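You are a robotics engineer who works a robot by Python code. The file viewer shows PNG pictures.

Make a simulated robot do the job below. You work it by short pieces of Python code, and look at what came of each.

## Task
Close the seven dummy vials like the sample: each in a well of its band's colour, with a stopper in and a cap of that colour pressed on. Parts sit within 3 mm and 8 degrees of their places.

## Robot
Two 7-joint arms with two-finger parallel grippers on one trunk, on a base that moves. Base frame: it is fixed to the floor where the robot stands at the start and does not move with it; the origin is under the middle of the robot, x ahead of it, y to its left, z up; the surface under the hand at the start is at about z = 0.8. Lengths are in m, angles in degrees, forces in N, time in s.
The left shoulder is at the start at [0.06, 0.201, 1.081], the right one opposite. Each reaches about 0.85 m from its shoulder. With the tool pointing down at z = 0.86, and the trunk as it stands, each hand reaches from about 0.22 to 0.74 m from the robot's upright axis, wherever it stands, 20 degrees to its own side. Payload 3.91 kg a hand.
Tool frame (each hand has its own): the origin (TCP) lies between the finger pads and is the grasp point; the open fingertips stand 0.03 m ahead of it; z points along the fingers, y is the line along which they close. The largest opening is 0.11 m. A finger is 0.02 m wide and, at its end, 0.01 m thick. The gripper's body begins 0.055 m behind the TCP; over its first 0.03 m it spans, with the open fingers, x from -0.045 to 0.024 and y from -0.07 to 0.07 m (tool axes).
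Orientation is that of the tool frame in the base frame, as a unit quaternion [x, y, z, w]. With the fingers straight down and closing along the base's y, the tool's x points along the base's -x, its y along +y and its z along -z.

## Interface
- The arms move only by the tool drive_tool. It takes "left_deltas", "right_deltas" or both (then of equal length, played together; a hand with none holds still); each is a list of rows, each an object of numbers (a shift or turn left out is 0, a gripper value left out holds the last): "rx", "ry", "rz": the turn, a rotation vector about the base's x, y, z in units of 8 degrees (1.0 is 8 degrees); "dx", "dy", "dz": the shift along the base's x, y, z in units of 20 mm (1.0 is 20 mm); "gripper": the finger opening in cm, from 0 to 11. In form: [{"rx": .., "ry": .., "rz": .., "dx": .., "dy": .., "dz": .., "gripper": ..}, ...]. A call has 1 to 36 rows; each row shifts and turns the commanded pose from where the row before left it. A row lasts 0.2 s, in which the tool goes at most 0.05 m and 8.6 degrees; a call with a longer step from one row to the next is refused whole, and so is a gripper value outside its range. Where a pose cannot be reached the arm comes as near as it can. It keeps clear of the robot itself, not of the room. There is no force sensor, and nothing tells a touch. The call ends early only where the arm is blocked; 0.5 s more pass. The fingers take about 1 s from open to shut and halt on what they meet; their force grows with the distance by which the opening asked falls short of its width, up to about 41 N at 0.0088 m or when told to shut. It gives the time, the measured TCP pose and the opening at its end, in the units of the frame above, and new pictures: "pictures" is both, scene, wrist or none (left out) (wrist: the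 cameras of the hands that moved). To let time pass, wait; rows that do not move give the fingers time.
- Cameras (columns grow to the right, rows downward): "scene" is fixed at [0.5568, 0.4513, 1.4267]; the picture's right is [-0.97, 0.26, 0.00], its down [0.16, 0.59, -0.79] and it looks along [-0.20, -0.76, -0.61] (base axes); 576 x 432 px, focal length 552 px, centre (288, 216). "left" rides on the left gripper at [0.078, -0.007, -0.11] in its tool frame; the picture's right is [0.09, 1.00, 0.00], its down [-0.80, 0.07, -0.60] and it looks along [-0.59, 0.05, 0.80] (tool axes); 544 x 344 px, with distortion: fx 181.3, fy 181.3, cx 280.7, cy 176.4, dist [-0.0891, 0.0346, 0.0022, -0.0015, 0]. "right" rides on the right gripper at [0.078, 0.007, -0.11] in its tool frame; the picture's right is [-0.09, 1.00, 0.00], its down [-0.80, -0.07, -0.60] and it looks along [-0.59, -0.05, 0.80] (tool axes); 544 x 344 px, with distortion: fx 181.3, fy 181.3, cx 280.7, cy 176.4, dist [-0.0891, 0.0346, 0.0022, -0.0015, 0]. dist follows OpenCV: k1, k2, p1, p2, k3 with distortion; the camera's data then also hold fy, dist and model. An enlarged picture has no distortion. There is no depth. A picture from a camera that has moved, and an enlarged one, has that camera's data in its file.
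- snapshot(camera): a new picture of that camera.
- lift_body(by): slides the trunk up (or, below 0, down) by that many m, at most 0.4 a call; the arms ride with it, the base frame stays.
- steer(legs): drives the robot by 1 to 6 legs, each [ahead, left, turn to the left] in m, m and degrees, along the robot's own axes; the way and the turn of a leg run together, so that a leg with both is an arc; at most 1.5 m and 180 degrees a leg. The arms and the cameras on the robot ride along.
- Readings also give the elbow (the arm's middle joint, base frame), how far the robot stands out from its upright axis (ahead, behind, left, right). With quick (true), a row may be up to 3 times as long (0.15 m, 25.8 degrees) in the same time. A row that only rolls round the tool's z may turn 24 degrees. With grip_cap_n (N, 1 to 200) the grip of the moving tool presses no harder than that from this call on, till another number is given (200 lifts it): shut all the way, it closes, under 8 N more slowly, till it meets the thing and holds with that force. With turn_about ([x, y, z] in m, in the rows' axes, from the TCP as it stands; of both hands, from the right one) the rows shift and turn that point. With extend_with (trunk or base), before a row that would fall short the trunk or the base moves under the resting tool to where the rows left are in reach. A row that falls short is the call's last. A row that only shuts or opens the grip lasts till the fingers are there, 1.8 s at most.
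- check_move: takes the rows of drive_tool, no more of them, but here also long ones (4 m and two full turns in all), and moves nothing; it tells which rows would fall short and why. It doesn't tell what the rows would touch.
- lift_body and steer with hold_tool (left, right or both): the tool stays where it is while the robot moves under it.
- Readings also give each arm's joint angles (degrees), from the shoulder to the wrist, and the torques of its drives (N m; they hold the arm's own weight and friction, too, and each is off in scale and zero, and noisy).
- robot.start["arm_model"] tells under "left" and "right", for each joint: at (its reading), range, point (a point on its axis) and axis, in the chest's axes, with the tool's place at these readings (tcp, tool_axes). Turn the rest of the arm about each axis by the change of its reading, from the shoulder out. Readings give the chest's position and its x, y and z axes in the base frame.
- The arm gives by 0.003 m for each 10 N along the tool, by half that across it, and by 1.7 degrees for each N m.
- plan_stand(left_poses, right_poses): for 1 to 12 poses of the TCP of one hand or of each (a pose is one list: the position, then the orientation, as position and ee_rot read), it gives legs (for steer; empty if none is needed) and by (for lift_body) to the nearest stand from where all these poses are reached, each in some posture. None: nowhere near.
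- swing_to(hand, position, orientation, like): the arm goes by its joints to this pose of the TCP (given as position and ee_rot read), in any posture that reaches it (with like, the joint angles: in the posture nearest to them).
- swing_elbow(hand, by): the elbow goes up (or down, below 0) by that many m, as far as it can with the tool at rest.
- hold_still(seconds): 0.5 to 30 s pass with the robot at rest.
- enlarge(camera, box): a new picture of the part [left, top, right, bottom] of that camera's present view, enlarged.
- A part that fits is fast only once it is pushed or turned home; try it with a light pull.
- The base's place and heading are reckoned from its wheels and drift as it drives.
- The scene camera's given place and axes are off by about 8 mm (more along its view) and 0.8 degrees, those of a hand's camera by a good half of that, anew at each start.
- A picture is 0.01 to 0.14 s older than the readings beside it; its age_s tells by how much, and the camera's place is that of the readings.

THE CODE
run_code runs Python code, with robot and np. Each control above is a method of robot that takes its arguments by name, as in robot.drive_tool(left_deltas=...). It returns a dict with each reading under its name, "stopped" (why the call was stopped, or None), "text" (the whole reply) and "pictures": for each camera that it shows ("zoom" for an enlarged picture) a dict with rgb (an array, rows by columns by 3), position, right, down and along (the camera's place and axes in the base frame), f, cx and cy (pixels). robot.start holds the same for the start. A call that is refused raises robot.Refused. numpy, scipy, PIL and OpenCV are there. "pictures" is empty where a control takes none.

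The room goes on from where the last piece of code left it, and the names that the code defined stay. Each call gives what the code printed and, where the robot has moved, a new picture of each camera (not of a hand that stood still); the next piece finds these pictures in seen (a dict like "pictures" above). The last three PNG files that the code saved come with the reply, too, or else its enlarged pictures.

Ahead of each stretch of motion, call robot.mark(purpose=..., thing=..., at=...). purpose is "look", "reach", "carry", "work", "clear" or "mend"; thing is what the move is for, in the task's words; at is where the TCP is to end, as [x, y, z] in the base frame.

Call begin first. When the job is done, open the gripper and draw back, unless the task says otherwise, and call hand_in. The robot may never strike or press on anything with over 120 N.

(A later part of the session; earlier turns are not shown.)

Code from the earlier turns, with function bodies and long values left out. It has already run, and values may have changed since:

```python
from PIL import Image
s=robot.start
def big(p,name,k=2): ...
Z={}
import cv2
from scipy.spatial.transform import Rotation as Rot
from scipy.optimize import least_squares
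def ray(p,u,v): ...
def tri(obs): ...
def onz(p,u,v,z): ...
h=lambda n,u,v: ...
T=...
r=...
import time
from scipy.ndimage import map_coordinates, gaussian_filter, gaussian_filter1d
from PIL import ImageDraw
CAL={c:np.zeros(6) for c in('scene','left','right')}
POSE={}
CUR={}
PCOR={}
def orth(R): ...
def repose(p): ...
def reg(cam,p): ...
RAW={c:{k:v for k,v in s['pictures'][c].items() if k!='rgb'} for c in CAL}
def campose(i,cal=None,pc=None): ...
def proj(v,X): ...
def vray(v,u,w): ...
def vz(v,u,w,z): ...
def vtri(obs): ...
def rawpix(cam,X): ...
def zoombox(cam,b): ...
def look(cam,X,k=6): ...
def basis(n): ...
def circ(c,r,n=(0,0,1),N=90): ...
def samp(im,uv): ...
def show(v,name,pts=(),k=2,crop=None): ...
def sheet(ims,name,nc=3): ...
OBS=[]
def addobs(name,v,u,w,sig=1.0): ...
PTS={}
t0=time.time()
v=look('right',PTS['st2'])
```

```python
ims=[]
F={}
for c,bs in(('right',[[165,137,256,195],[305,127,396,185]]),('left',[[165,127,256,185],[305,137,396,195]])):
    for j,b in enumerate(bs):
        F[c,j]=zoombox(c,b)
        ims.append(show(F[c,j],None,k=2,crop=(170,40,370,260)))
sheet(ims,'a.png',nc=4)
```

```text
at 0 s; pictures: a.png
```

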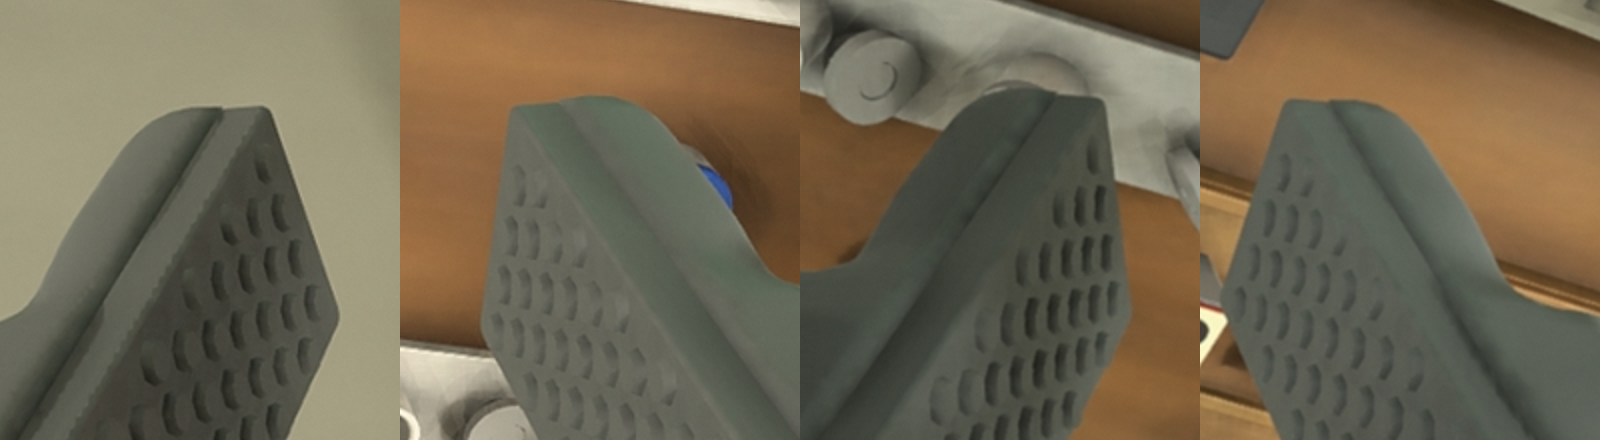

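```python
def nomext(c):
    sg=1 if c=='right' else -1
    Rz=Rot.from_euler('z',5*sg,degrees=True).as_matrix()
    a=np.radians(36.45)
    R=np.c_[[0,1,0],[-np.cos(a),0,-np.sin(a)],[-np.sin(a),0,np.cos(a)]]
    return Rz@np.array([0.078,0,-0.11]),Rz@R
print(nomext('right'),nomext('left'))
FOBS=[]  # cam, sx, sy, width, x,y,sig
def addf(v,sx,sy,wd,u,w,sig=1.0): FOBS.append((v['cam'],sx,sy,wd,(u-v['cx'])/v['f'],(w-v['cy'])/v['f'],sig/v['f']))
for j,(key,pp) in enumerate(((('right',0),[(268,106),(340,316)]),(('right',1),[(511,108),(480,324)]),(('left',0),[(1104,98),(1131,314)]),(('left',1),[(1284,100),(1220,303)]))):
    for sx,(x,y) in zip((1,-1),pp):
        addf(F[key],sx,(-1,1)[key[1]],0.11,170+(x-400*j)/2-.25,40+y/2-.25,1.5)
FP=np.array([0.0095,0.03,0.0])   # half width, tip z, width offset
ROBS=[]  # name, pose id, radius class, radius/depth, sigma(rel)
RAD={}
ZCLASS={}  # name -> class sharing one height
def bundle(verbose=True,pn=(0.0003,0.06)):
    global FP
    names=sorted({o[0] for o in OBS});ids=sorted({o[1] for o in OBS if POSE[o[1]]['cam']!='scene'})
    cams=list(CAL);rk=sorted({o[2] for o in ROBS})
    x0=np.r_[np.concatenate([CAL[c] for c in cams]),FP,np.concatenate([PCOR.get(i,np.zeros(6)) for i in ids]),np.concatenate([PTS[n] for n in names]),[RAD[k] for k in rk]]
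    ni={n:j for j,n in enumerate(names)}
    oi=np.array([o[1] for o in OBS]);on=np.array([ni[o[0]] for o in OBS]);oxy=np.array([o[2:4] for o in OBS]);osg=np.array([o[4] for o in OBS])
    def un(x):
        cal={c:x[6*j:6*j+6] for j,c in enumerate(cams)};fp=x[18:21];k=21
        pc={i:x[k+6*j:k+6*j+6] for j,i in enumerate(ids)};k+=6*len(ids)
        P=x[k:k+3*len(names)].reshape(-1,3);k+=3*len(names)
        return cal,fp,pc,P,dict(zip(rk,x[k:]))
    def res(x,parts=False):
        cal,fp,pc,P,rad=un(x);r=np.zeros((len(OBS),2));cp={}
        for i in set(oi):
            o,R=cp[i]=campose(i,cal,pc);m=oi==i;q=(P[on[m]]-o)@R
            r[m]=(q[:,:2]/q[:,2:]-oxy[m])/osg[m,None]
        rf=[]
        for c,sx,sy,wd,a,b,sg in FOBS:
            t,R=nomext(c);o=t+R@cal[c][:3];R=R@Rot.from_rotvec(cal[c][3:]).as_matrix()
            q=(np.array([sx*fp[0],sy*(wd/2+fp[2]),fp[1]])-o)@R;rf+=[(q[0]/q[2]-a)/sg,(q[1]/q[2]-b)/sg]
        rr=[]
        for n,i,k,ratio,sg in ROBS:
            o,R=cp[i];rr.append((rad[k]/np.linalg.norm(P[ni[n]]-o)/ratio-1)/sg)
        rz=[]
        for cl in set(ZCLASS.values()):
            zz=np.array([P[ni[n],2] for n in names if ZCLASS.get(n)==cl]);rz+=list((zz-zz.mean())/0.0002) if len(zz) else []
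        pr=[cal['scene']/np.r_[.005,.005,.01,[np.radians(.6)]*3]]+[cal[c]/np.r_[[.003]*3,[np.radians(.35)]*3] for c in('left','right')]
        pr+=[(fp-[.0095,.03,0])/[.001,.0005,.0003]]+[pc[i]/np.r_[[pn[0]]*3,[np.radians(pn[1])]*3] for i in ids]
        if parts:return r,np.array(rf),np.array(rr)
        return np.r_[r.ravel(),rf,rr,rz,np.concatenate(pr)]
    so=least_squares(res,x0,loss='soft_l1',f_scale=2.0,x_scale=1e-3)
    cal,FP,pc,P,rad=un(so.x);CAL.update(cal);PCOR.update(pc);RAD.update(rad)
    for n in names:PTS[n]=P[ni[n]].copy()
    r,rf,rr=res(so.x,True)
    C=np.linalg.inv(so.jac.T@so.jac);sd=np.sqrt(np.diag(C))
    if verbose:
        for j,c in enumerate(cams):print(c,CAL[c][:3]*1000,np.degrees(CAL[c][3:]),'sd',(sd[6*j:6*j+3]*1000).round(2),np.degrees(sd[6*j+3:6*j+6]).round(3))
        print('FP',FP*1000,'rms',r.std().round(2),'finger',rf.round(1),'rad',rr.std().round(2) if len(rr) else '',{k:round(v*1000,2) for k,v in RAD.items()})
        print('bad',[(OBS[j][0],OBS[j][1],r[j].round(1)) for j in range(len(OBS)) if np.abs(r[j]).max()>3])
        print('pcor',{i:np.r_[pc[i][:3]*1000,np.degrees(pc[i][3:])].round(2) for i in ids[-4:]})
    return un(sd)[3],names
sd,names=bundle()
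for n,e in zip(names,sd):print(n,PTS[n],e*1000)
```

```text
(array([ 0.0777,  0.0068, -0.11  ]), array([[-0.0872, -0.8013, -0.5919],
       [ 0.9962, -0.0701, -0.0518],
       [ 0.    , -0.5941,  0.8044]])) (array([ 0.0777, -0.0068, -0.11  ]), array([[ 0.0872, -0.8013, -0.5919],
       [ 0.9962,  0.0701,  0.0518],
       [ 0.    , -0.5941,  0.8044]]))
scene [  0.5087   2.5989 -13.7784] [ 0.2664 -0.4825 -0.0715] sd [3.62 3.44 4.55] [0.244 0.226 0.298]
left [ 0.1704 -0.5048 -4.7061] [ 0.2479  0.1783 -0.1116] sd [0.76 0.86 0.97] [0.278 0.234 0.107]
right [-0.5363 -3.15    1.3396] [-0.1684  0.5893  0.1878] sd [0.84 0.72 0.93] [0.233 0.266 0.114]
FP [ 9.4091 29.9966 -0.0547] rms 0.26 finger [ 0.2 -0.1  0.  -0.7 -0.2 -0.4 -0.   1.1 -0.2  0.6 -0.2  0.6  0.5 -0.1 -0.  -1.2] rad  {}
bad []
pcor {1: array([-0.04, -0.04,  0.04,  0.01, -0.  ,  0.03]), 2: array([ 0.02,  0.03, -0.04, -0.01,  0.02, -0.01])}
LA [ 0.5027 -0.4006  0.8089] [1.9685 1.5751 3.2863]
LB [ 0.5385 -0.2433  0.8098] [1.9612 1.1571 3.0136]
LC [ 0.552  -0.2058  0.8086] [2.0285 1.2471 3.0253]
capG2 [ 0.4673 -0.3552  0.8065] [1.7579 1.345  3.1295]
screw [ 0.3659 -0.0824  0.7999] [1.351  0.8937 3.1558]
screw2 [ 0.3105 -0.3091  0.8007] [1.3372 1.1131 3.2553]
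sl1 [ 0.4965 -0.4208  0.8143] [1.9615 1.6403 3.3051]
sl4 [ 0.5322 -0.2742  0.8141] [1.94   1.2009 2.9974]
sl5 [ 0.5443 -0.2254  0.8139] [1.9892 1.281  3.03  ]
sl7 [ 0.5681 -0.1277  0.8138] [2.0879 1.1446 2.8784]
st2 [ 0.5086 -0.372   0.8176] [1.9292 1.4402 3.1255]
st3 [ 0.5204 -0.323   0.8174] [1.9215 1.2975 3.0275]
stripc1 [ 0.4765 -0.4364  0.7985] [1.9435 1.7555 3.5092]
stripc2 [ 0.5881 -0.1117  0.7985] [2.2181 1.2315 2.9364]
wellB2 [ 0.415  -0.1835  0.8203] [1.4008 0.9452 2.8169]
wellR3 [ 0.4295 -0.1252  0.8196] [1.4515 0.9121 2.9666]
at 0 s; pictures: none, as the robot has not moved
```

```python
def gradimg(v,sg=0.9):
    if 'g' not in v:
        im=v['rgb'].astype(np.float32)
        v['g']=(gaussian_filter(im,(sg,sg,0),order=(0,1,0)),gaussian_filter(im,(sg,sg,0),order=(1,0,0)))
    return v['g']
def edgeresp(v,P,T,N,chan=None):
    # P pts (...,3), T tangents, N outward normals -> gradient across the projected curve
    uv=proj(v,P);t=proj(v,P+T*1e-4)-uv;nn=proj(v,P+N*1e-4)-uv
    m=np.stack([t[...,1],-t[...,0]],-1);m/=np.linalg.norm(m,axis=-1,keepdims=True)+1e-12
    m*=np.sign((m*nn).sum(-1,keepdims=True))
    gx,gy=gradimg(v);g=samp(gx,uv)*m[...,:1]+samp(gy,uv)*m[...,1:]
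    H,W=v['rgb'].shape[:2];ok=(uv[...,0]>2)&(uv[...,0]<W-3)&(uv[...,1]>2)&(uv[...,1]<H-3)
    return (np.linalg.norm(g,axis=-1) if chan is None else np.maximum(g@np.array(chan,float),0))*ok
def fitcirc(v,c,r,n=(0,0,1),search=0.002,win=0.0006,chan=None,fixr=False,mask=None,N=120,sat=4.,gmin=0.8):
    c=np.array(c,float);e1,e2=basis(n);th=np.linspace(0,2*np.pi,N,endpoint=False)
    D=np.outer(np.cos(th),e1)+np.outer(np.sin(th),e2);Tn=np.outer(-np.sin(th),e1)+np.outer(np.cos(th),e2)
    if mask is not None:
        k=mask(D);D=D[k];Tn=Tn[k];th=th[k]
    if search>0:
        g=np.arange(-search,search+1e-9,0.0002);off=(g[:,None,None]*e1+g[None,:,None]*e2).reshape(-1,3)
        P=c+off[:,None]+r*D[None,::2];e=edgeresp(v,P,Tn[None,::2],D[None,::2],chan)
        c=c+off[np.argmax((e/(e+sat)).sum(1))]
    for it,w in enumerate((win,win*.6)):
        d=np.linspace(-w,w,41);P=c+(r+d)[None,:,None]*D[:,None];e=edgeresp(v,P,Tn[:,None],D[:,None],chan)
        e=gaussian_filter1d(e,1.5,axis=1);j=e.argmax(1);ok=(j>0)&(j<40)&(e.max(1)>gmin)
        if ok.sum()<12: return None
        A=np.c_[np.cos(th),np.sin(th),np.ones(len(th))*(not fixr)][ok];y=d[j][ok];pts=P[np.arange(len(th)),j][ok]
        so=least_squares(lambda x:np.r_[A@x-y,1e-3*x[2]],np.zeros(3),loss='cauchy',f_scale=8e-5,x_scale=1e-4,gtol=None);x=so.x
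        c=c+x[0]*e1+x[1]*e2;r=r+x[2]*(not fixr);rs=A@x-y
    inl=np.abs(rs)<2e-4
    return dict(c=c,r=r,pts=pts[inl],n=int(inl.sum()),rms=float(rs[inl].std()) if inl.any() else 1.,uv=proj(v,c))
def tile(v,X,pts,half=0.03,size=300):
    uv=proj(v,X);o,R=campose(v['id']);a=half*v['f']/((np.asarray(X)-o)@R)[2]
    k=size/(2*a);M=np.array([[k,0,size/2-k*uv[0]],[0,k,size/2-k*uv[1]]])
    im=Image.fromarray(cv2.warpAffine(v['rgb'],M,(size,size),flags=cv2.INTER_CUBIC));d=ImageDraw.Draw(im)
    cols=['yellow','magenta','cyan','lime','orange','white']
    for j,P in enumerate(pts):
        if len(P)==0:continue
        for u,w in proj(v,np.atleast_2d(P))@M[:,:2].T+M[:,2]: d.rectangle([round(u),round(w),round(u)+(size>350),round(w)],fill=cols[j%6])
    return im
# rough places of all things
k=Z['k']
for n,uv in dict(wellR1=(211,433),wellG1=(417,464),wellB1=(386,247),wellR2=(612,285),wellG2=(822,320)).items(): PTS[n]=vz(k,uv[0]/2,uv[1]/2,0.82)
for n,(vv,u,w) in dict(capG1=('a',450,100),capB1=('a',153,233),capB2=('a',422,333),capR1=('b',498,97),capR2=('b',194,159),capR3=('b',415,347)).items(): PTS[n]=vz(Z[vv],u,w,0.8065)
PTS['st6']=vz(Z['e'],504/2,671/2,0.8175)
for n,(vv,u,w) in dict(vR1=('a',217,48),vG1=('a',202,112),vR2=('a',188,250),vR3=('a',177,324),vG2=('b',116,196),vB1=('b',221,250),vB2=('b',380,200)).items(): PTS[n]=vz(Z[vv],u,w,0.849)
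for n in sorted(PTS):print(n,PTS[n])
V0={}
for n in['wellR1','wellG1','wellB2','wellR3','wellB1','wellR2','wellG2','sl1','st2','st3','sl4','sl5','st6','sl7','capR3','capB1','vB1','vG2','vR3','vG1']:
    for c in CAL: V0[n,c]=look(c,PTS[n])
ims=[]
for c in CAL:
    for n,r0 in(('wellR3',.0212),('wellG2',.0212),('sl4',.009),('st3',.01),('sl7',.009)):
        f=fitcirc(V0[n,c],PTS[n],r0,win=.001)
        if f: print(n,c,f['c'],round(f['r']*1000,2),f['n'],round(f['rms']*1000,3))
        ims.append(tile(V0[n,c],PTS[n],[f['pts']] if f else [],half=r0*1.6))
sheet(ims,'a.png',nc=5)
```

```text
LA [ 0.5027 -0.4006  0.8089]
LB [ 0.5385 -0.2433  0.8098]
LC [ 0.552  -0.2058  0.8086]
capB1 [ 0.6146 -0.3292  0.8065]
capB2 [ 0.4841 -0.2112  0.8065]
capG1 [ 0.4317 -0.4124  0.8065]
capG2 [ 0.4673 -0.3552  0.8065]
capR1 [ 0.4949 -0.1382  0.8065]
capR2 [ 0.6445 -0.1351  0.8065]
capR3 [ 0.5555 -0.0008  0.8065]
screw [ 0.3659 -0.0824  0.7999]
screw2 [ 0.3105 -0.3091  0.8007]
sl1 [ 0.4965 -0.4208  0.8143]
sl4 [ 0.5322 -0.2742  0.8141]
sl5 [ 0.5443 -0.2254  0.8139]
sl7 [ 0.5681 -0.1277  0.8138]
st2 [ 0.5086 -0.372   0.8176]
st3 [ 0.5204 -0.323   0.8174]
st6 [ 0.556  -0.1763  0.8175]
stripc1 [ 0.4765 -0.4364  0.7985]
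stripc2 [ 0.5881 -0.1117  0.7985]
vB1 [ 0.6294 -0.0391  0.849 ]
vB2 [ 0.5603 -0.0494  0.849 ]
vG1 [ 0.5782 -0.3773  0.849 ]
vG2 [ 0.6729 -0.0812  0.849 ]
vR1 [ 0.5646 -0.4408  0.849 ]
vR2 [ 0.5943 -0.2571  0.849 ]
vR3 [ 0.6033 -0.2021  0.849 ]
wellB1 [ 0.3432 -0.2589  0.82  ]
wellB2 [ 0.415  -0.1835  0.8203]
wellG1 [ 0.4009 -0.2423  0.82  ]
wellG2 [ 0.3712 -0.1421  0.82  ]
wellR1 [ 0.3871 -0.3     0.82  ]
wellR2 [ 0.3575 -0.1993  0.82  ]
wellR3 [ 0.4295 -0.1252  0.8196]
wellR3 scene [ 0.4299 -0.1251  0.8196] 20.63 114 0.072
wellG2 scene [ 0.3721 -0.1415  0.82  ] 20.57 105 0.073
sl4 scene [ 0.5324 -0.2743  0.8141] 8.64 119 0.07
st3 scene [ 0.5205 -0.3231  0.8174] 9.56 102 0.076
sl7 scene [ 0.5681 -0.1277  0.8138] 8.69 120 0.05
wellR3 left [ 0.4303 -0.1251  0.8196] 20.63 115 0.064
wellG2 left [ 0.3722 -0.1419  0.82  ] 20.6 117 0.052
sl4 left [ 0.5327 -0.2744  0.8141] 8.68 115 0.08
st3 left [ 0.5207 -0.3232  0.8174] 9.56 108 0.076
sl7 left [ 0.5686 -0.1278  0.8138] 8.71 110 0.071
wellR3 right [ 0.4306 -0.1246  0.8196] 20.59 110 0.078
wellG2 right [ 0.3723 -0.1419  0.82  ] 20.56 115 0.067
sl4 right [ 0.5328 -0.2741  0.8141] 8.7 105 0.091
st3 right [ 0.5199 -0.3235  0.8174] 10.47 43 0.109
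sl7 right [ 0.5662 -0.1256  0.8138] 9.39 10 0.089
at 0 s; pictures: a.png
```

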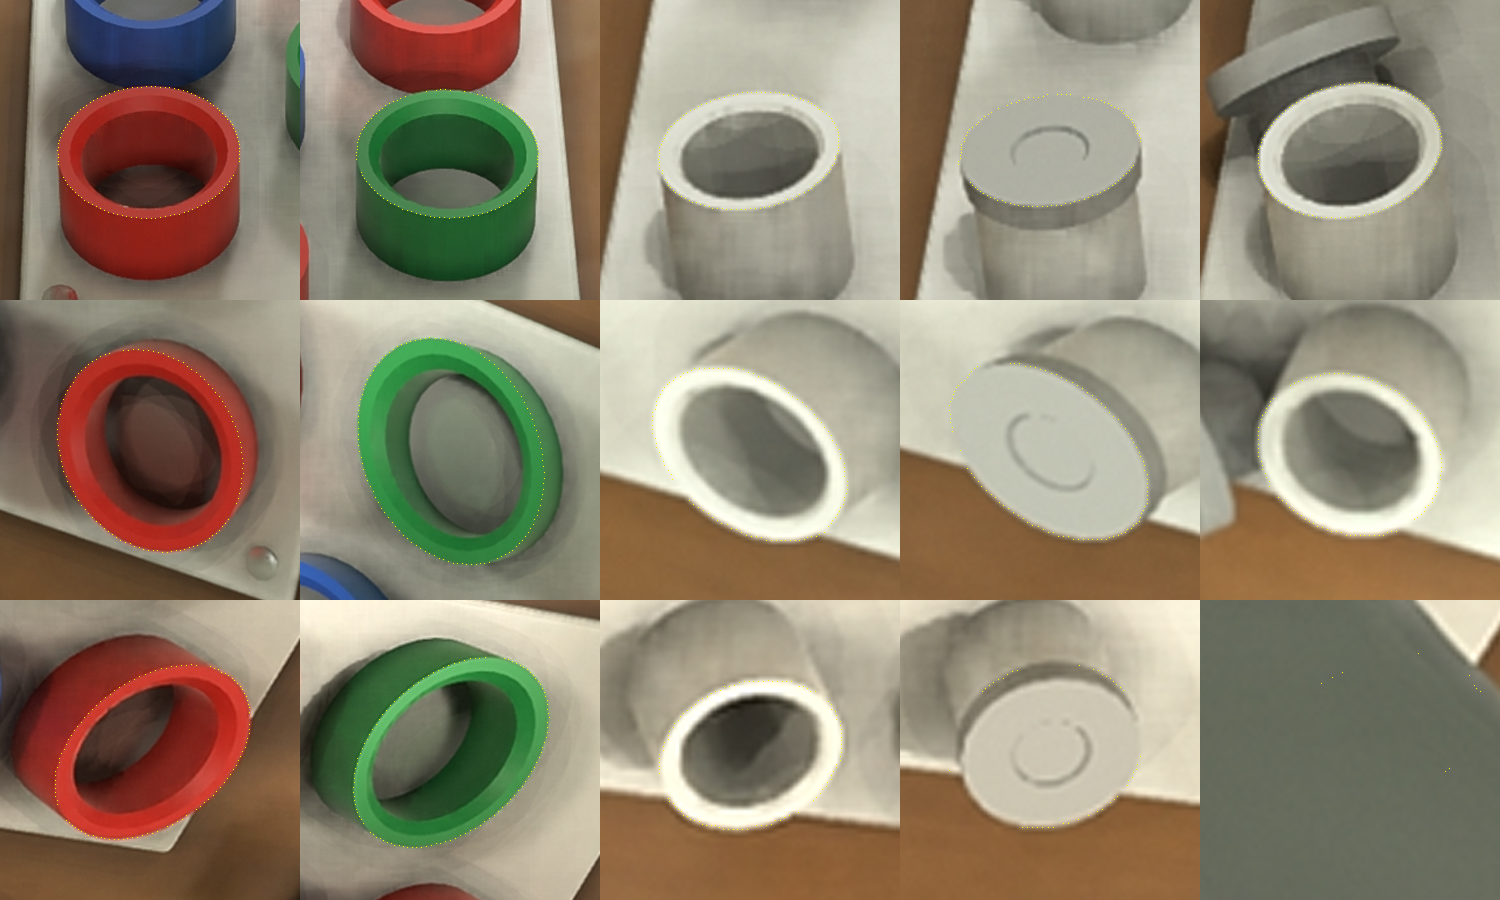

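```python
LM={n:'well' for n in PTS if n.startswith('well')}
LM.update({n:'sl' for n in('sl1','sl4','sl5','sl7')});LM.update({n:'st' for n in('st2','st3','st6')})
RAD.update(well=.0206,sl=.00868,st=.00956)
ZCLASS.update(LM)
OBS[:]=[o for o in OBS if o[0] not in LM and o[0][0] not in 'Lc']
def addfit(n,v,cl,nmin=70,search=.002):
    f=fitcirc(v,PTS[n],RAD[cl],search=search,win=.0005)
    if f is None or f['n']<nmin or abs(f['r']/RAD[cl]-1)>.025: return None
    o,R=campose(v['id']);d=np.linalg.norm(f['c']-o)
    OBS[:]=[q for q in OBS if (q[0],q[1])!=(n,v['id'])];ROBS[:]=[q for q in ROBS if (q[0],q[1])!=(n,v['id'])]
    addobs(n,v,*f['uv'],sig=max(0.35,0.00008*v['f']/d))
    ROBS.append((n,v['id'],cl,f['r']/d,0.00006/f['r']))
    return f
for c in CAL:
    print(c,[n for n in LM if addfit(n,V0[n,c],LM[n])])
sd,names=bundle()
for n,e in zip(names,sd):print(n,PTS[n],e*1000)
ims=[show(V0[n,'scene'],None,k=1) for n in('vB1','vG2','vR3','vG1','capR3','capB1')]
sheet(ims,'a.png')
```

```text
scene ['wellR3', 'wellB2', 'wellR1', 'wellG1', 'wellB1', 'wellR2', 'wellG2', 'sl1', 'sl4', 'sl5', 'sl7', 'st2', 'st3', 'st6']
left ['wellR3', 'wellB2', 'wellR1', 'wellG1', 'wellB1', 'wellR2', 'wellG2', 'sl1', 'sl4', 'sl5', 'sl7', 'st2', 'st3']
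right ['wellR3', 'wellB2', 'wellR1', 'wellG1', 'wellB1', 'wellR2', 'wellG2', 'sl1', 'sl4', 'st2', 'st3']
scene [ -1.3728   1.3662 -13.6942] [ 0.2008 -0.377  -0.1526] sd [1.54 1.24 1.8 ] [0.067 0.11  0.138]
left [ 0.1123 -0.6775 -4.6853] [ 0.1948  0.1927 -0.0682] sd [0.34 0.59 0.95] [0.173 0.101 0.083]
right [-0.7205 -2.9225  1.3729] [-0.0898  0.6438  0.2283] sd [0.41 0.55 0.92] [0.16  0.128 0.077]
FP [ 9.4041 30.0043 -0.0608] rms 0.27 finger [ 0.2 -0.   0.  -0.6 -0.3 -0.6 -0.   0.8 -0.3  0.8 -0.2  0.8  0.5 -0.2  0.  -1.3] rad 0.49 {'well': np.float64(20.57), 'sl': np.float64(8.68), 'st': np.float64(9.54)}
bad []
pcor {1: array([-0.01, -0.12,  0.04,  0.01, -0.  ,  0.04]), 2: array([ 0.01,  0.11, -0.04, -0.02,  0.02, -0.  ])}
screw [ 0.3659 -0.0821  0.8005] [0.9687 0.5913 1.7148]
screw2 [ 0.3104 -0.3088  0.801 ] [1.0293 0.823  1.8852]
sl1 [ 0.4966 -0.4205  0.8143] [1.0568 0.7303 1.4747]
sl4 [ 0.5324 -0.2739  0.8143] [1.0768 0.5337 1.4532]
sl5 [ 0.5443 -0.225   0.8143] [1.1045 0.4991 1.4528]
sl7 [ 0.5682 -0.1274  0.8143] [1.1678 0.4696 1.4366]
st2 [ 0.5086 -0.3716  0.8176] [1.0499 0.6455 1.456 ]
st3 [ 0.5205 -0.3227  0.8176] [1.0566 0.5801 1.449 ]
st6 [ 0.5563 -0.1763  0.8176] [1.1261 0.5458 1.4703]
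stripc1 [ 0.4764 -0.4361  0.7982] [1.1158 0.996  1.6783]
stripc2 [ 0.5881 -0.1116  0.7988] [1.2641 0.8558 1.676 ]
wellB1 [ 0.3435 -0.2588  0.8203] [0.8395 0.4066 1.3833]
wellB2 [ 0.4159 -0.1832  0.8204] [0.8957 0.3901 1.3943]
wellG1 [ 0.4015 -0.2419  0.8204] [0.8801 0.4103 1.3843]
wellG2 [ 0.3722 -0.1415  0.8203] [0.8588 0.3863 1.4038]
wellR1 [ 0.3872 -0.3005  0.8204] [0.8755 0.4573 1.3861]
wellR2 [ 0.3579 -0.2002  0.8203] [0.8438 0.3824 1.3871]
wellR3 [ 0.4302 -0.1247  0.8204] [0.9218 0.399  1.412 ]
at 0 s; pictures: a.png
```

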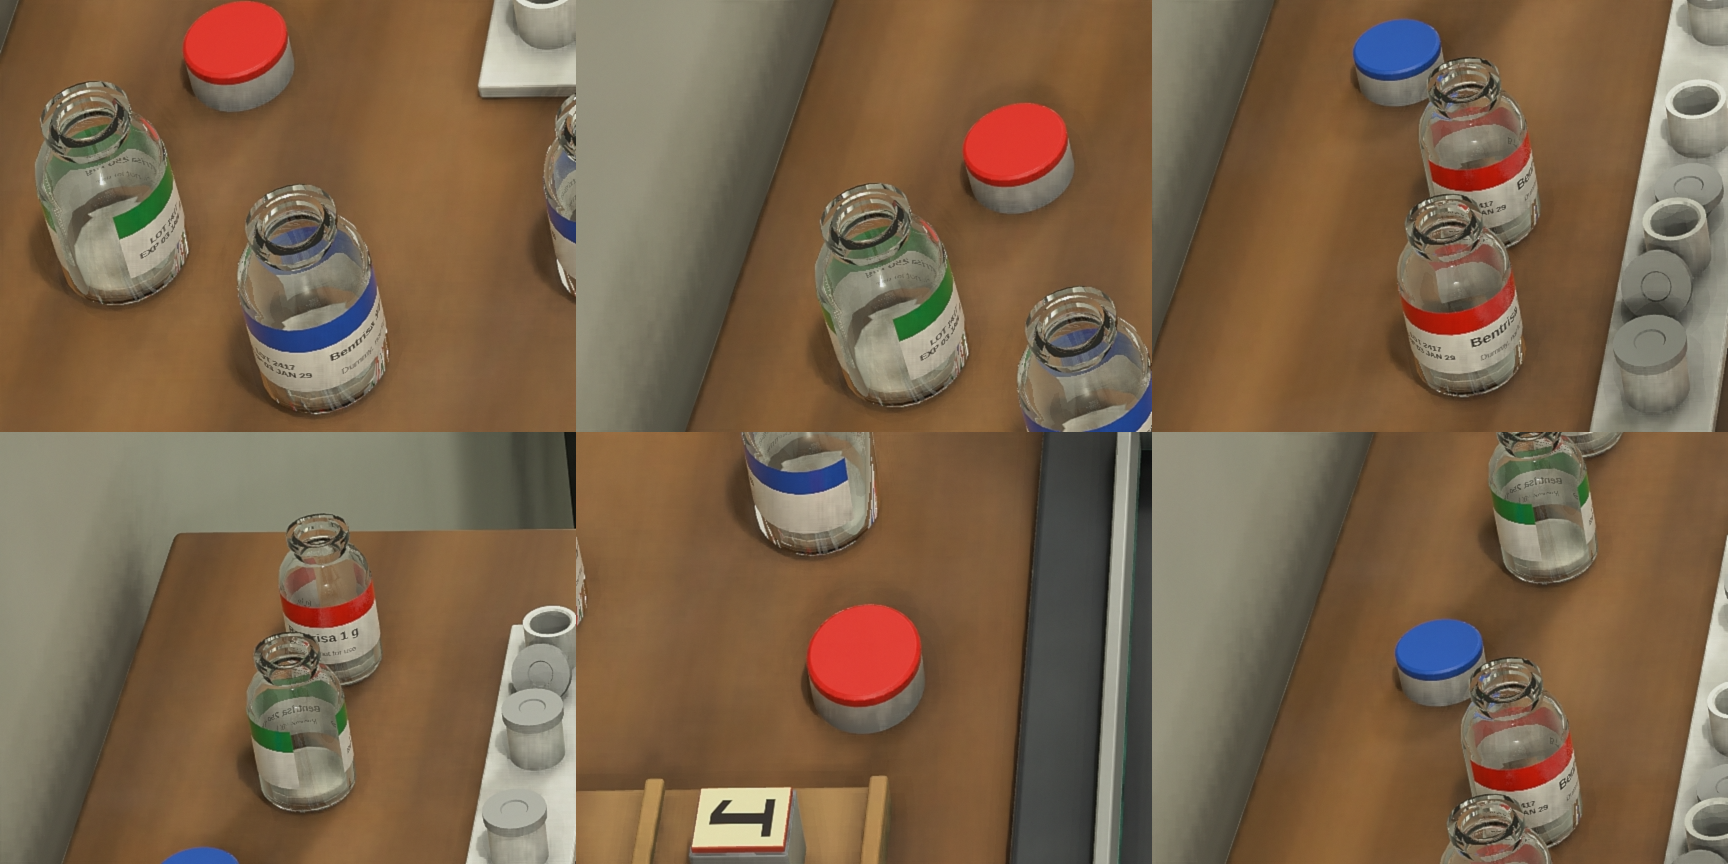

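```python
w1=zoombox('right',[20,40,270,200]);w2=zoombox('scene',[130,90,260,200]);w3=zoombox('left',[380,90,544,260])
sheet([show(w1,None),show(w2,None),show(w3,None)],'a.png',nc=2)
```

```text
at 0 s; pictures: none, as the robot has not moved
```

View /workdir/runs/start0/a.png

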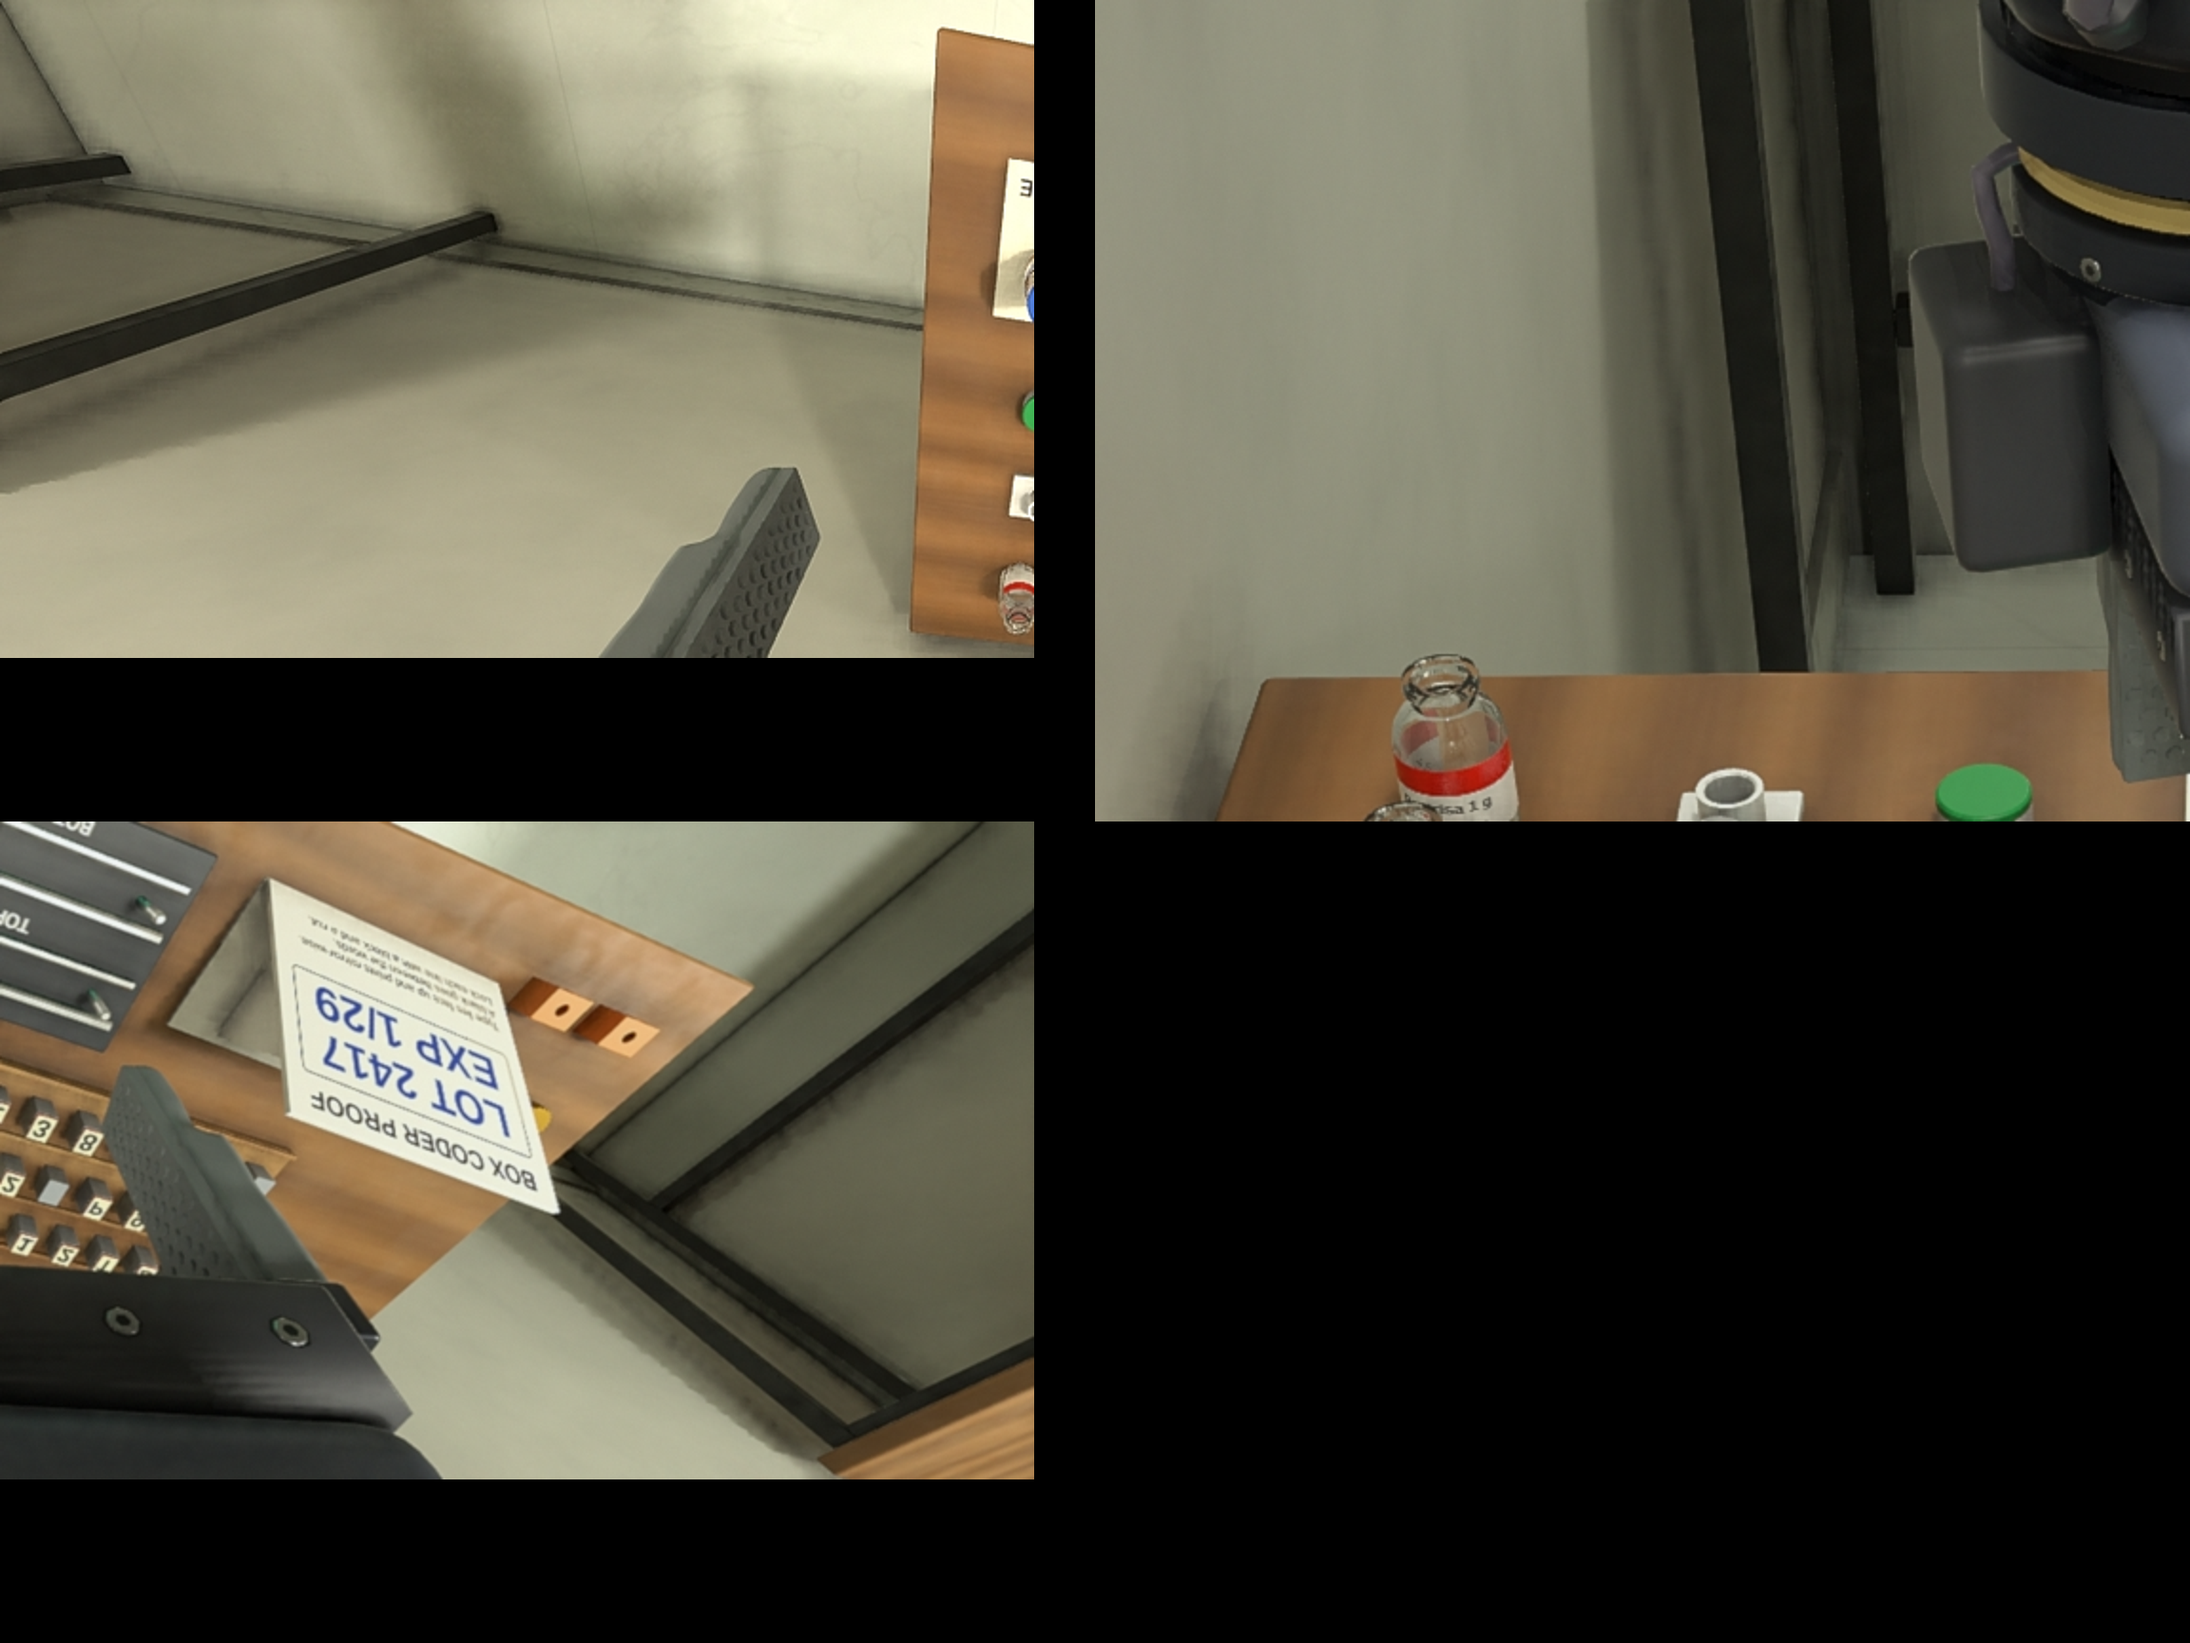

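```python
kk=2304/2212/2
U=(PTS['sl7']-PTS['sl1']);U[2]=0;U/=np.linalg.norm(U);Nn=np.array([U[1],-U[0],0]);print('along strip',U,'to wall',Nn,np.degrees(np.arctan2(Nn[1],Nn[0])))
for u,w in((130,187),(560,247),(925,305),(130,205),(925,330)):
    X=vz(w1,u*kk,w*kk,0);print(X,X@Nn)
X=vz(w2,(1862-1106)*kk,640*kk,0);print(X,X@Nn)
X,e=vtri([(w1,919*kk,637*kk),(w2,(1277-1106)*kk,686*kk)]);print('corner',X,e,X@Nn)
for n in PTS:
    if n[0] in 'vc':print(n,round(PTS[n]@Nn,3),round(PTS[n]@U,3))
X=vz(w3,292*kk,(1122-829)*kk,.9);print(X)
for n in('vB2','vR1','vR2'):
    for c in CAL:V0[n,c]=look(c,PTS[n])
def vialmodel(p,zt=.795,H=.055,rb=.015,rl=.01):
    return [circ([p[0],p[1],zt+H],rl,N=40),circ([p[0],p[1],zt+.001],rb,N=40)]
sheet([tile(V0[n,c],PTS[n]-[0,0,.027],vialmodel(PTS[n]),half=.04,size=560) for n,c in(('vB2','scene'),('vB2','left'),('vB2','right'),('vR1','scene'),('vR1','left'),('vR1','right'))],'b.png')
```

```text
along strip [0.2374 0.9714 0.    ] to wall [ 0.9714 -0.2374  0.    ] -13.733279794641886
[ 0.3019 -1.7923  0.    ] 0.7187785487474108
[ 0.438  -1.1967  0.    ] 0.7095385286185978
[ 0.5765 -0.6419  0.    ] 0.71235582268276
[ 0.3245 -1.8131  0.    ] 0.7456987360456575
[ 0.6173 -0.6502  0.    ] 0.7539630863358044
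[ 0.3187 -1.7289  0.    ] 0.7200427527504887
corner [ 0.6124 -0.5359  0.7927] [0.04, 0.04] 0.7220976180164987
capG2 0.538 -0.234
capG1 0.517 -0.298
capB1 0.675 -0.174
capB2 0.52 -0.09
capR1 0.514 -0.017
capR2 0.658 0.022
capR3 0.54 0.131
vR1 0.653 -0.294
vG1 0.651 -0.229
vR2 0.638 -0.109
vR3 0.634 -0.053
vG2 0.673 0.081
vB1 0.621 0.111
vB2 0.556 0.085
[0.5258 0.1812 0.9   ]
at 0 s; pictures: b.png
```

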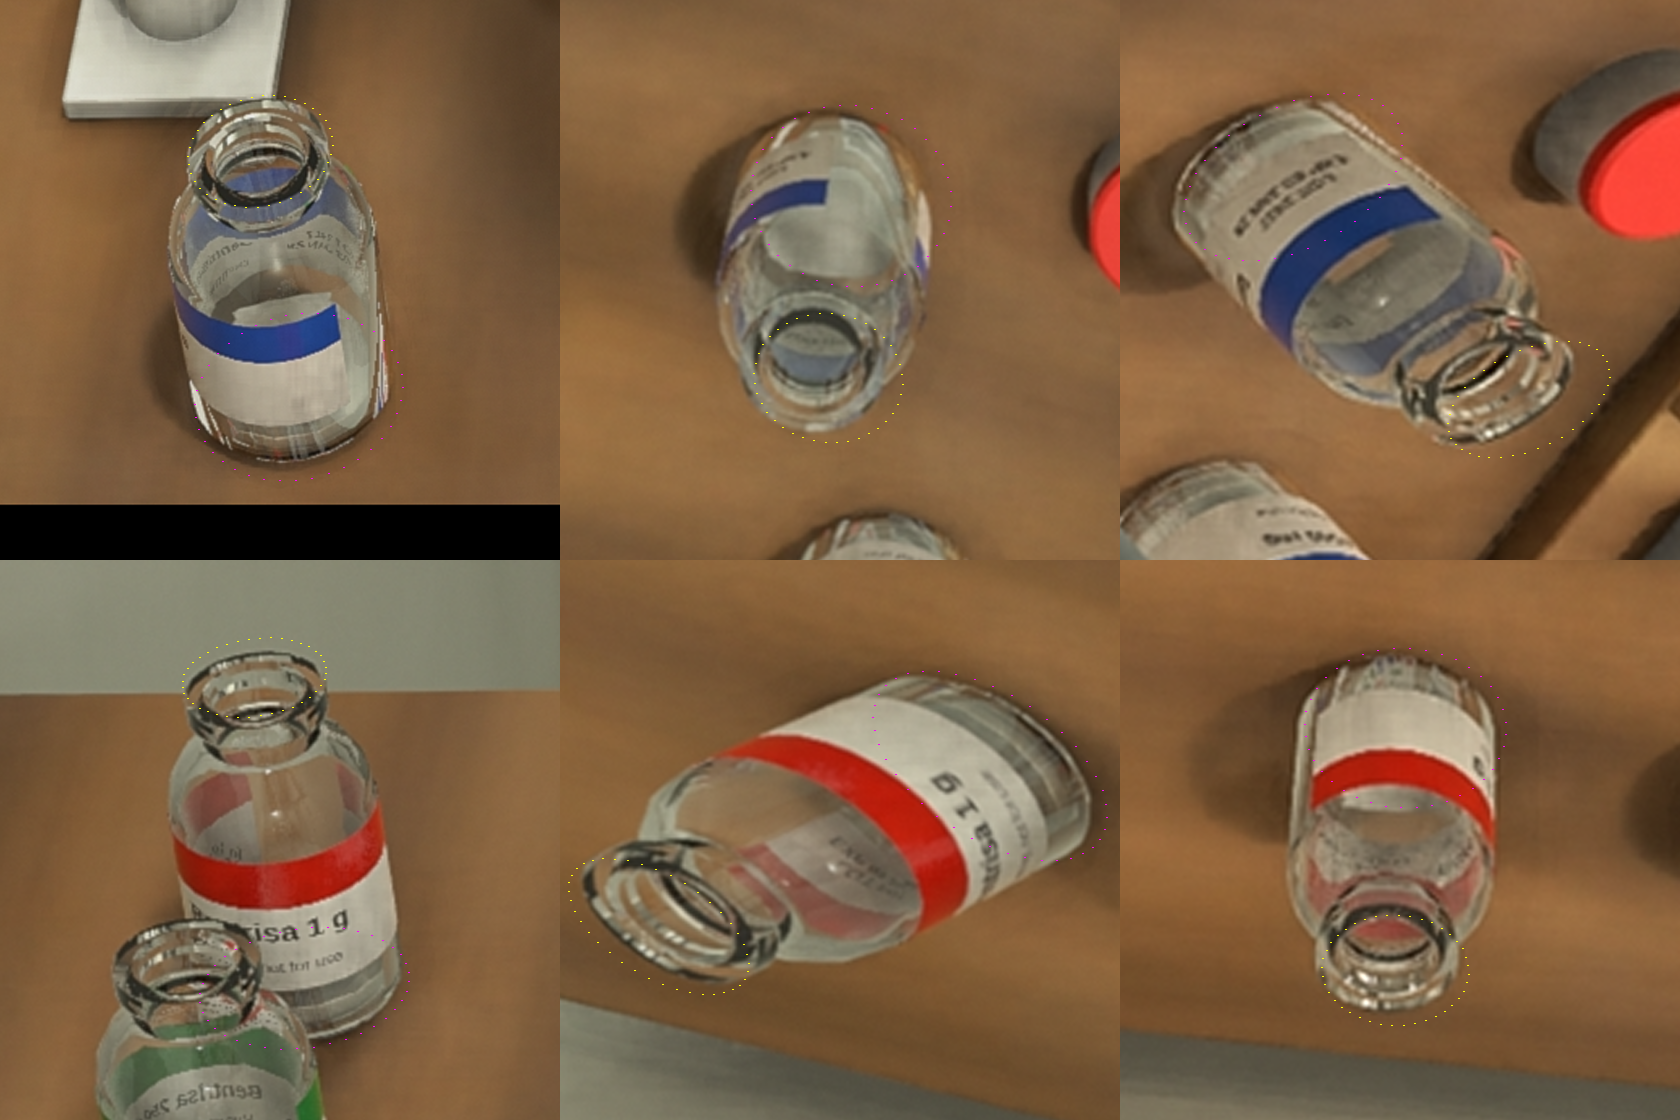

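```python
from scipy.optimize import minimize
def silcyl(v,c,r,z0,z1,top=True,bot=True,sides=True,n=(0,0,1),M=24):
    # outline of an upright cylinder: points, tangents, outward normals
    o,R=campose(v['id']);c=np.array([c[0],c[1],0.]);d=(o-c)[:2];L=np.linalg.norm(d);a=np.arctan2(d[1],d[0]);b=np.arccos(min(r/L,1))
    P=[];Tn=[];Nr=[]
    def arc(t,z):
        D=np.c_[np.cos(t),np.sin(t),0*t];P.append(c+r*D+[0,0,z]);Tn.append(np.c_[-D[:,1],D[:,0],0*t]);Nr.append(D)
    if bot:arc(np.linspace(a-b,a+b,M),z0)
    if top:arc(np.linspace(a+b,a+2*np.pi-b,M),z1)
    if sides:
        m=max(2,int((z1-z0)/0.002+.5)) if sides is True else sides
        for t in(a-b,a+b):
            D=np.array([np.cos(t),np.sin(t),0]);zz=np.linspace(z0,z1,m)
            P.append(c+r*D+np.outer(zz,[0,0,1]));Tn.append(np.tile([0,0,1.],(m,1)));Nr.append(np.tile(D,(m,1)))
    return [np.concatenate(x) for x in(P,Tn,Nr)]
def cat(*L):return [np.concatenate([l[k] for l in L]) for k in range(3)]
def vialsil(v,c,S,z0):
    rb,hb0,hb1,rl,H=S
    return cat(silcyl(v,c,rb,z0+.0015,z0+.036,top=False,sides=14),silcyl(v,c,rb,z0+hb0,0,top=False,sides=False),silcyl(v,c,rb,z0+hb1,0,top=False,sides=False),silcyl(v,c,rl,z0+H-.003,z0+H-.0005,bot=False,sides=2))
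def score(v,sil,sat=6.):
    e=edgeresp(v,*sil);return (e/(e+sat)).mean()
def smooth(v,sg):
    q={k:x for k,x in v.items() if k!='g'};gradimg(q,sg);return q
VS={'vB2':[V0['vB2',c] for c in CAL],'vR1':[V0['vR1',c] for c in CAL],'vR2':[V0['vR2',c] for c in CAL]}
ZT=.7945
# seed from the lip centres
for n,o in dict(vB2=[(260,152),(815-560,372),(1492-1120,385)],vR1=[(256,694-560),(665-560,911-560),(1386-1120,960-560)]).items():
    ob=[]
    for v,(x,y) in zip(VS[n],o):
        X=PTS[n]-[0,0,.027];uv=proj(v,X);oo,R=campose(v['id']);a=.04*v['f']/((X-oo)@R)[2];ob.append((v,uv[0]+(x-280)*a/280,uv[1]+(y-280)*a/280))
    X,e=vtri(ob);print(n,X,e);PTS[n]=X
ims=[]
for n in('vB2','vR1'):
    p=PTS[n]
    for v in VS[n]:
        ims.append(tile(v,p-[0,0,.027],[circ(p,.01,N=40)]+[silcyl(v,p,.0147,ZT+hh,0,top=False,sides=False)[0] for hh in(0,.01,.02,.03)],half=.04,size=560))
sheet(ims,'b.png')
for u,w in((1928,262),(1980,575),(2000,30)):
    o,d=vray(w2,(u-1106)*kk,w*kk);print(o+d*(-.03-o[1])/d[1]-np.array(s['left_position']))
```

```text
vB2 [ 0.5605 -0.0516  0.8468] [0.35, 0.72, 0.54]
vR1 [ 0.5645 -0.4422  0.8468] [0.5, 0.69, 0.66]
[0.0483 0.0001 0.0963]
[0.0442 0.0001 0.0467]
[0.0368 0.0001 0.1282]
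at 0 s; pictures: b.png
```

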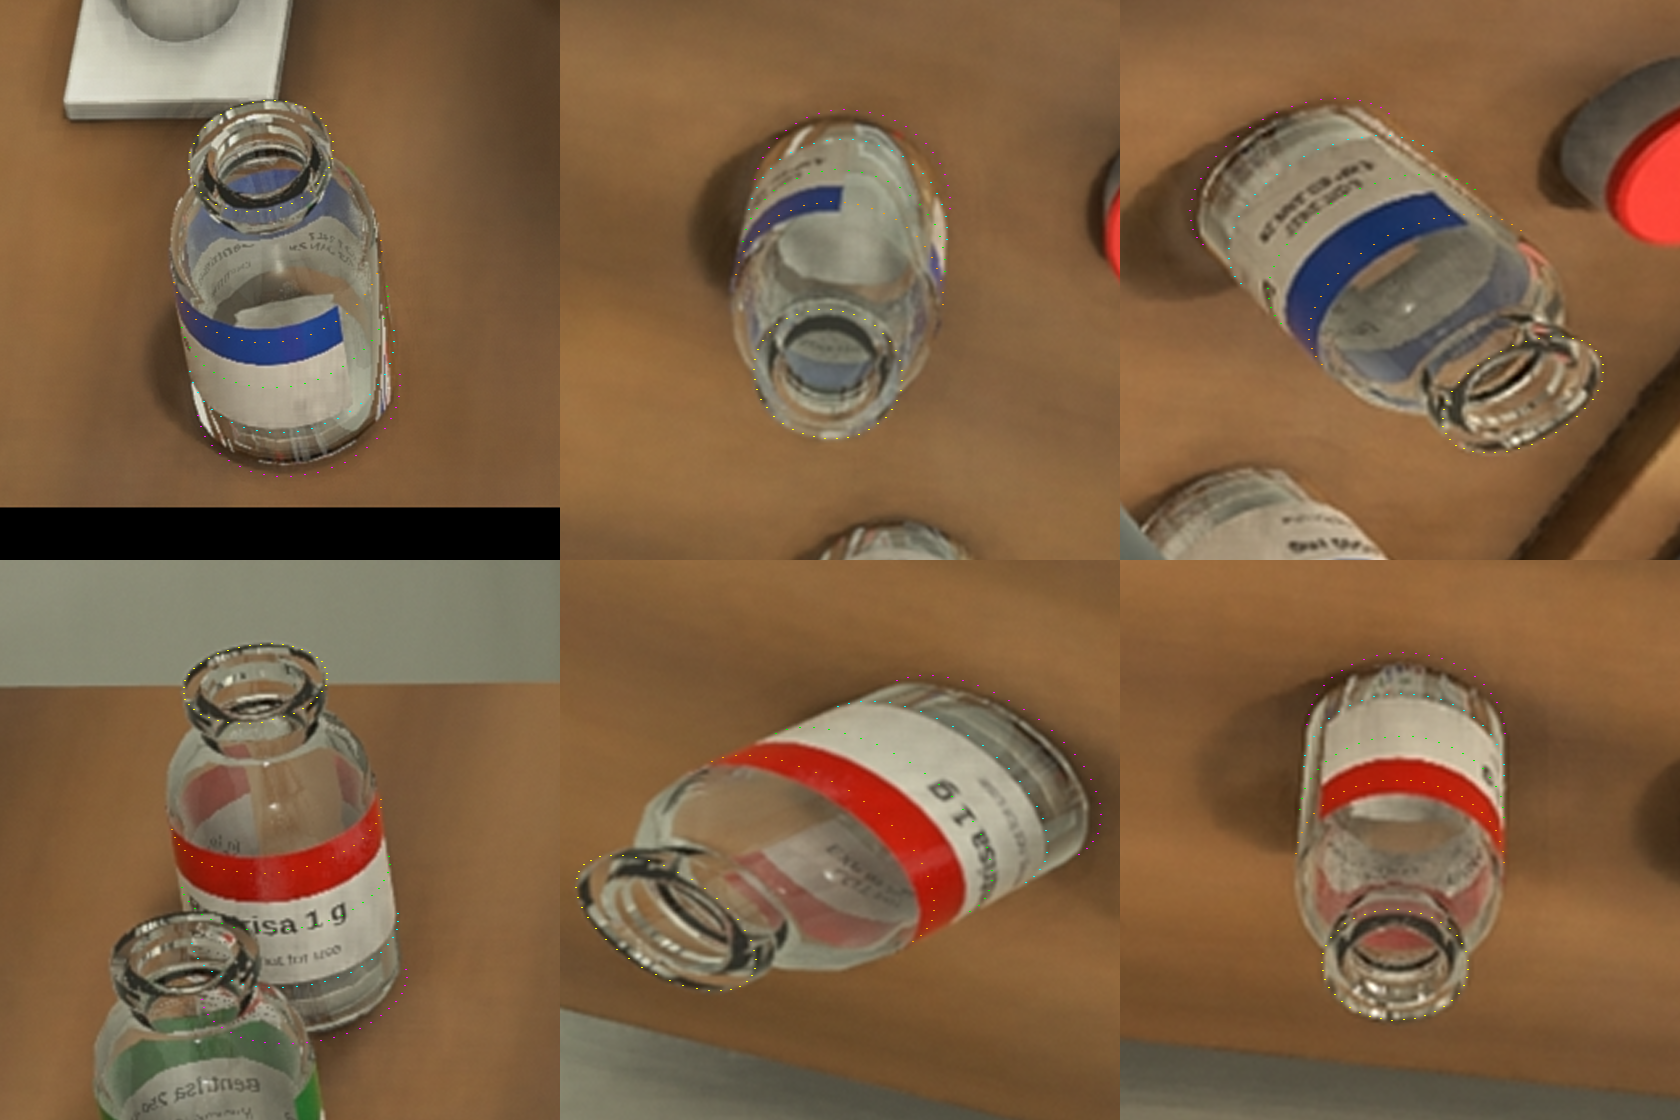

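```python
def opt(fun,x0,step,it=400):
    x0=np.array(x0,float);step=np.ones(len(x0))*step
    so=minimize(lambda y:-fun(x0+y*step),np.zeros(len(x0)),method='Nelder-Mead',options=dict(initial_simplex=np.r_[np.zeros((1,len(x0))),np.eye(len(x0))],xatol=.02,fatol=1e-5,maxfev=it,adaptive=True))
    return x0+so.x*step,-so.fun
x=np.r_[PTS['vB2'][:2],PTS['vR1'][:2],.0145,.025,.0323,.01,.0525,ZT]
for sg in(2.,1.):
    vv={n:[smooth(v,sg) for v in VS[n]] for n in('vB2','vR1')}
    x,sc=opt(lambda x:sum(score(v,vialsil(v,x[2*j:2*j+2],x[4:9],x[9])) for j,n in enumerate(vv) for v in vv[n])/6,x,.0004,1500)
    print(x,sc)
VSH=x[4:9].copy();ZT=x[9]
def fitvial(views,p,z0,search=.004,freez=False):
    p=np.array(p[:2],float);vv=[smooth(v,2.) for v in views]
    if search:
        g=np.arange(-search,search+1e-9,.0008);best=max(((sum(score(v,vialsil(v,p+[a,b],VSH,z0)) for v in vv),a,b) for a in g for b in g));p=p+best[1:]
    x=np.r_[p,z0] if freez else p
    for w in(vv,views): x,sc=opt(lambda x:np.mean([score(v,vialsil(v,x,VSH,x[2] if freez else z0)) for v in w]),x,.0003)
    return np.r_[x[:2],(x[2] if freez else z0)],sc
ims=[]
for n in('vB2','vB1','vG2','vR3','vR2','vG1','vR1'):
    p,sc=fitvial([V0[n,'scene']],PTS[n],ZT);p2,sc2=fitvial([V0[n,c] for c in CAL],p,ZT,search=0)
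    print(n,p,round(sc,2),p2,round(sc2,2));PTS[n]=p2
    ims.append(tile(V0[n,'scene'],p2+[0,0,.027],[vialsil(V0[n,'scene'],p2,VSH,ZT)[0]],half=.035,size=400))
sheet(ims,'b.png',nc=4)
ims=[]
for n in('capG1','capG2','capB1','capB2','capR1','capR2','capR3'):
    for c in CAL:
        if (n,c) not in V0:V0[n,c]=look(c,PTS[n])
for n in('capG2','capR1'):
    for c in CAL:
        v=V0[n,c];ims.append(tile(v,PTS[n]-[0,0,.005],[silcyl(v,PTS[n],.012,ZT,.8065)[0]],half=.02,size=500))
sheet(ims,'c.png')
```

```text
[ 0.5609 -0.052   0.5648 -0.4423  0.0144  0.0237  0.0316  0.0098  0.0523  0.7951] 0.6317307235750637
[ 0.5609 -0.052   0.5647 -0.4421  0.0144  0.0238  0.0317  0.0098  0.0523  0.7951] 0.7260518728582007
vB2 [ 0.5609 -0.0519  0.7951] 0.72 [ 0.5609 -0.052   0.7951] 0.7
vB1 [ 0.6298 -0.0402  0.7951] 0.75 [ 0.6298 -0.0403  0.7951] 0.69
vG2 [ 0.6737 -0.0824  0.7951] 0.68 [ 0.6737 -0.0825  0.7951] 0.55
vR3 [ 0.6033 -0.204   0.7951] 0.77 [ 0.6033 -0.204   0.7951] 0.48
vR2 [ 0.5945 -0.2589  0.7951] 0.72 [ 0.5945 -0.259   0.7951] 0.76
vG1 [ 0.5791 -0.3785  0.7951] 0.74 [ 0.579  -0.3785  0.7951] 0.73
vR1 [ 0.5649 -0.4426  0.7951] 0.75 [ 0.5647 -0.4421  0.7951] 0.77
at 0 s; pictures: b.png, c.png
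```

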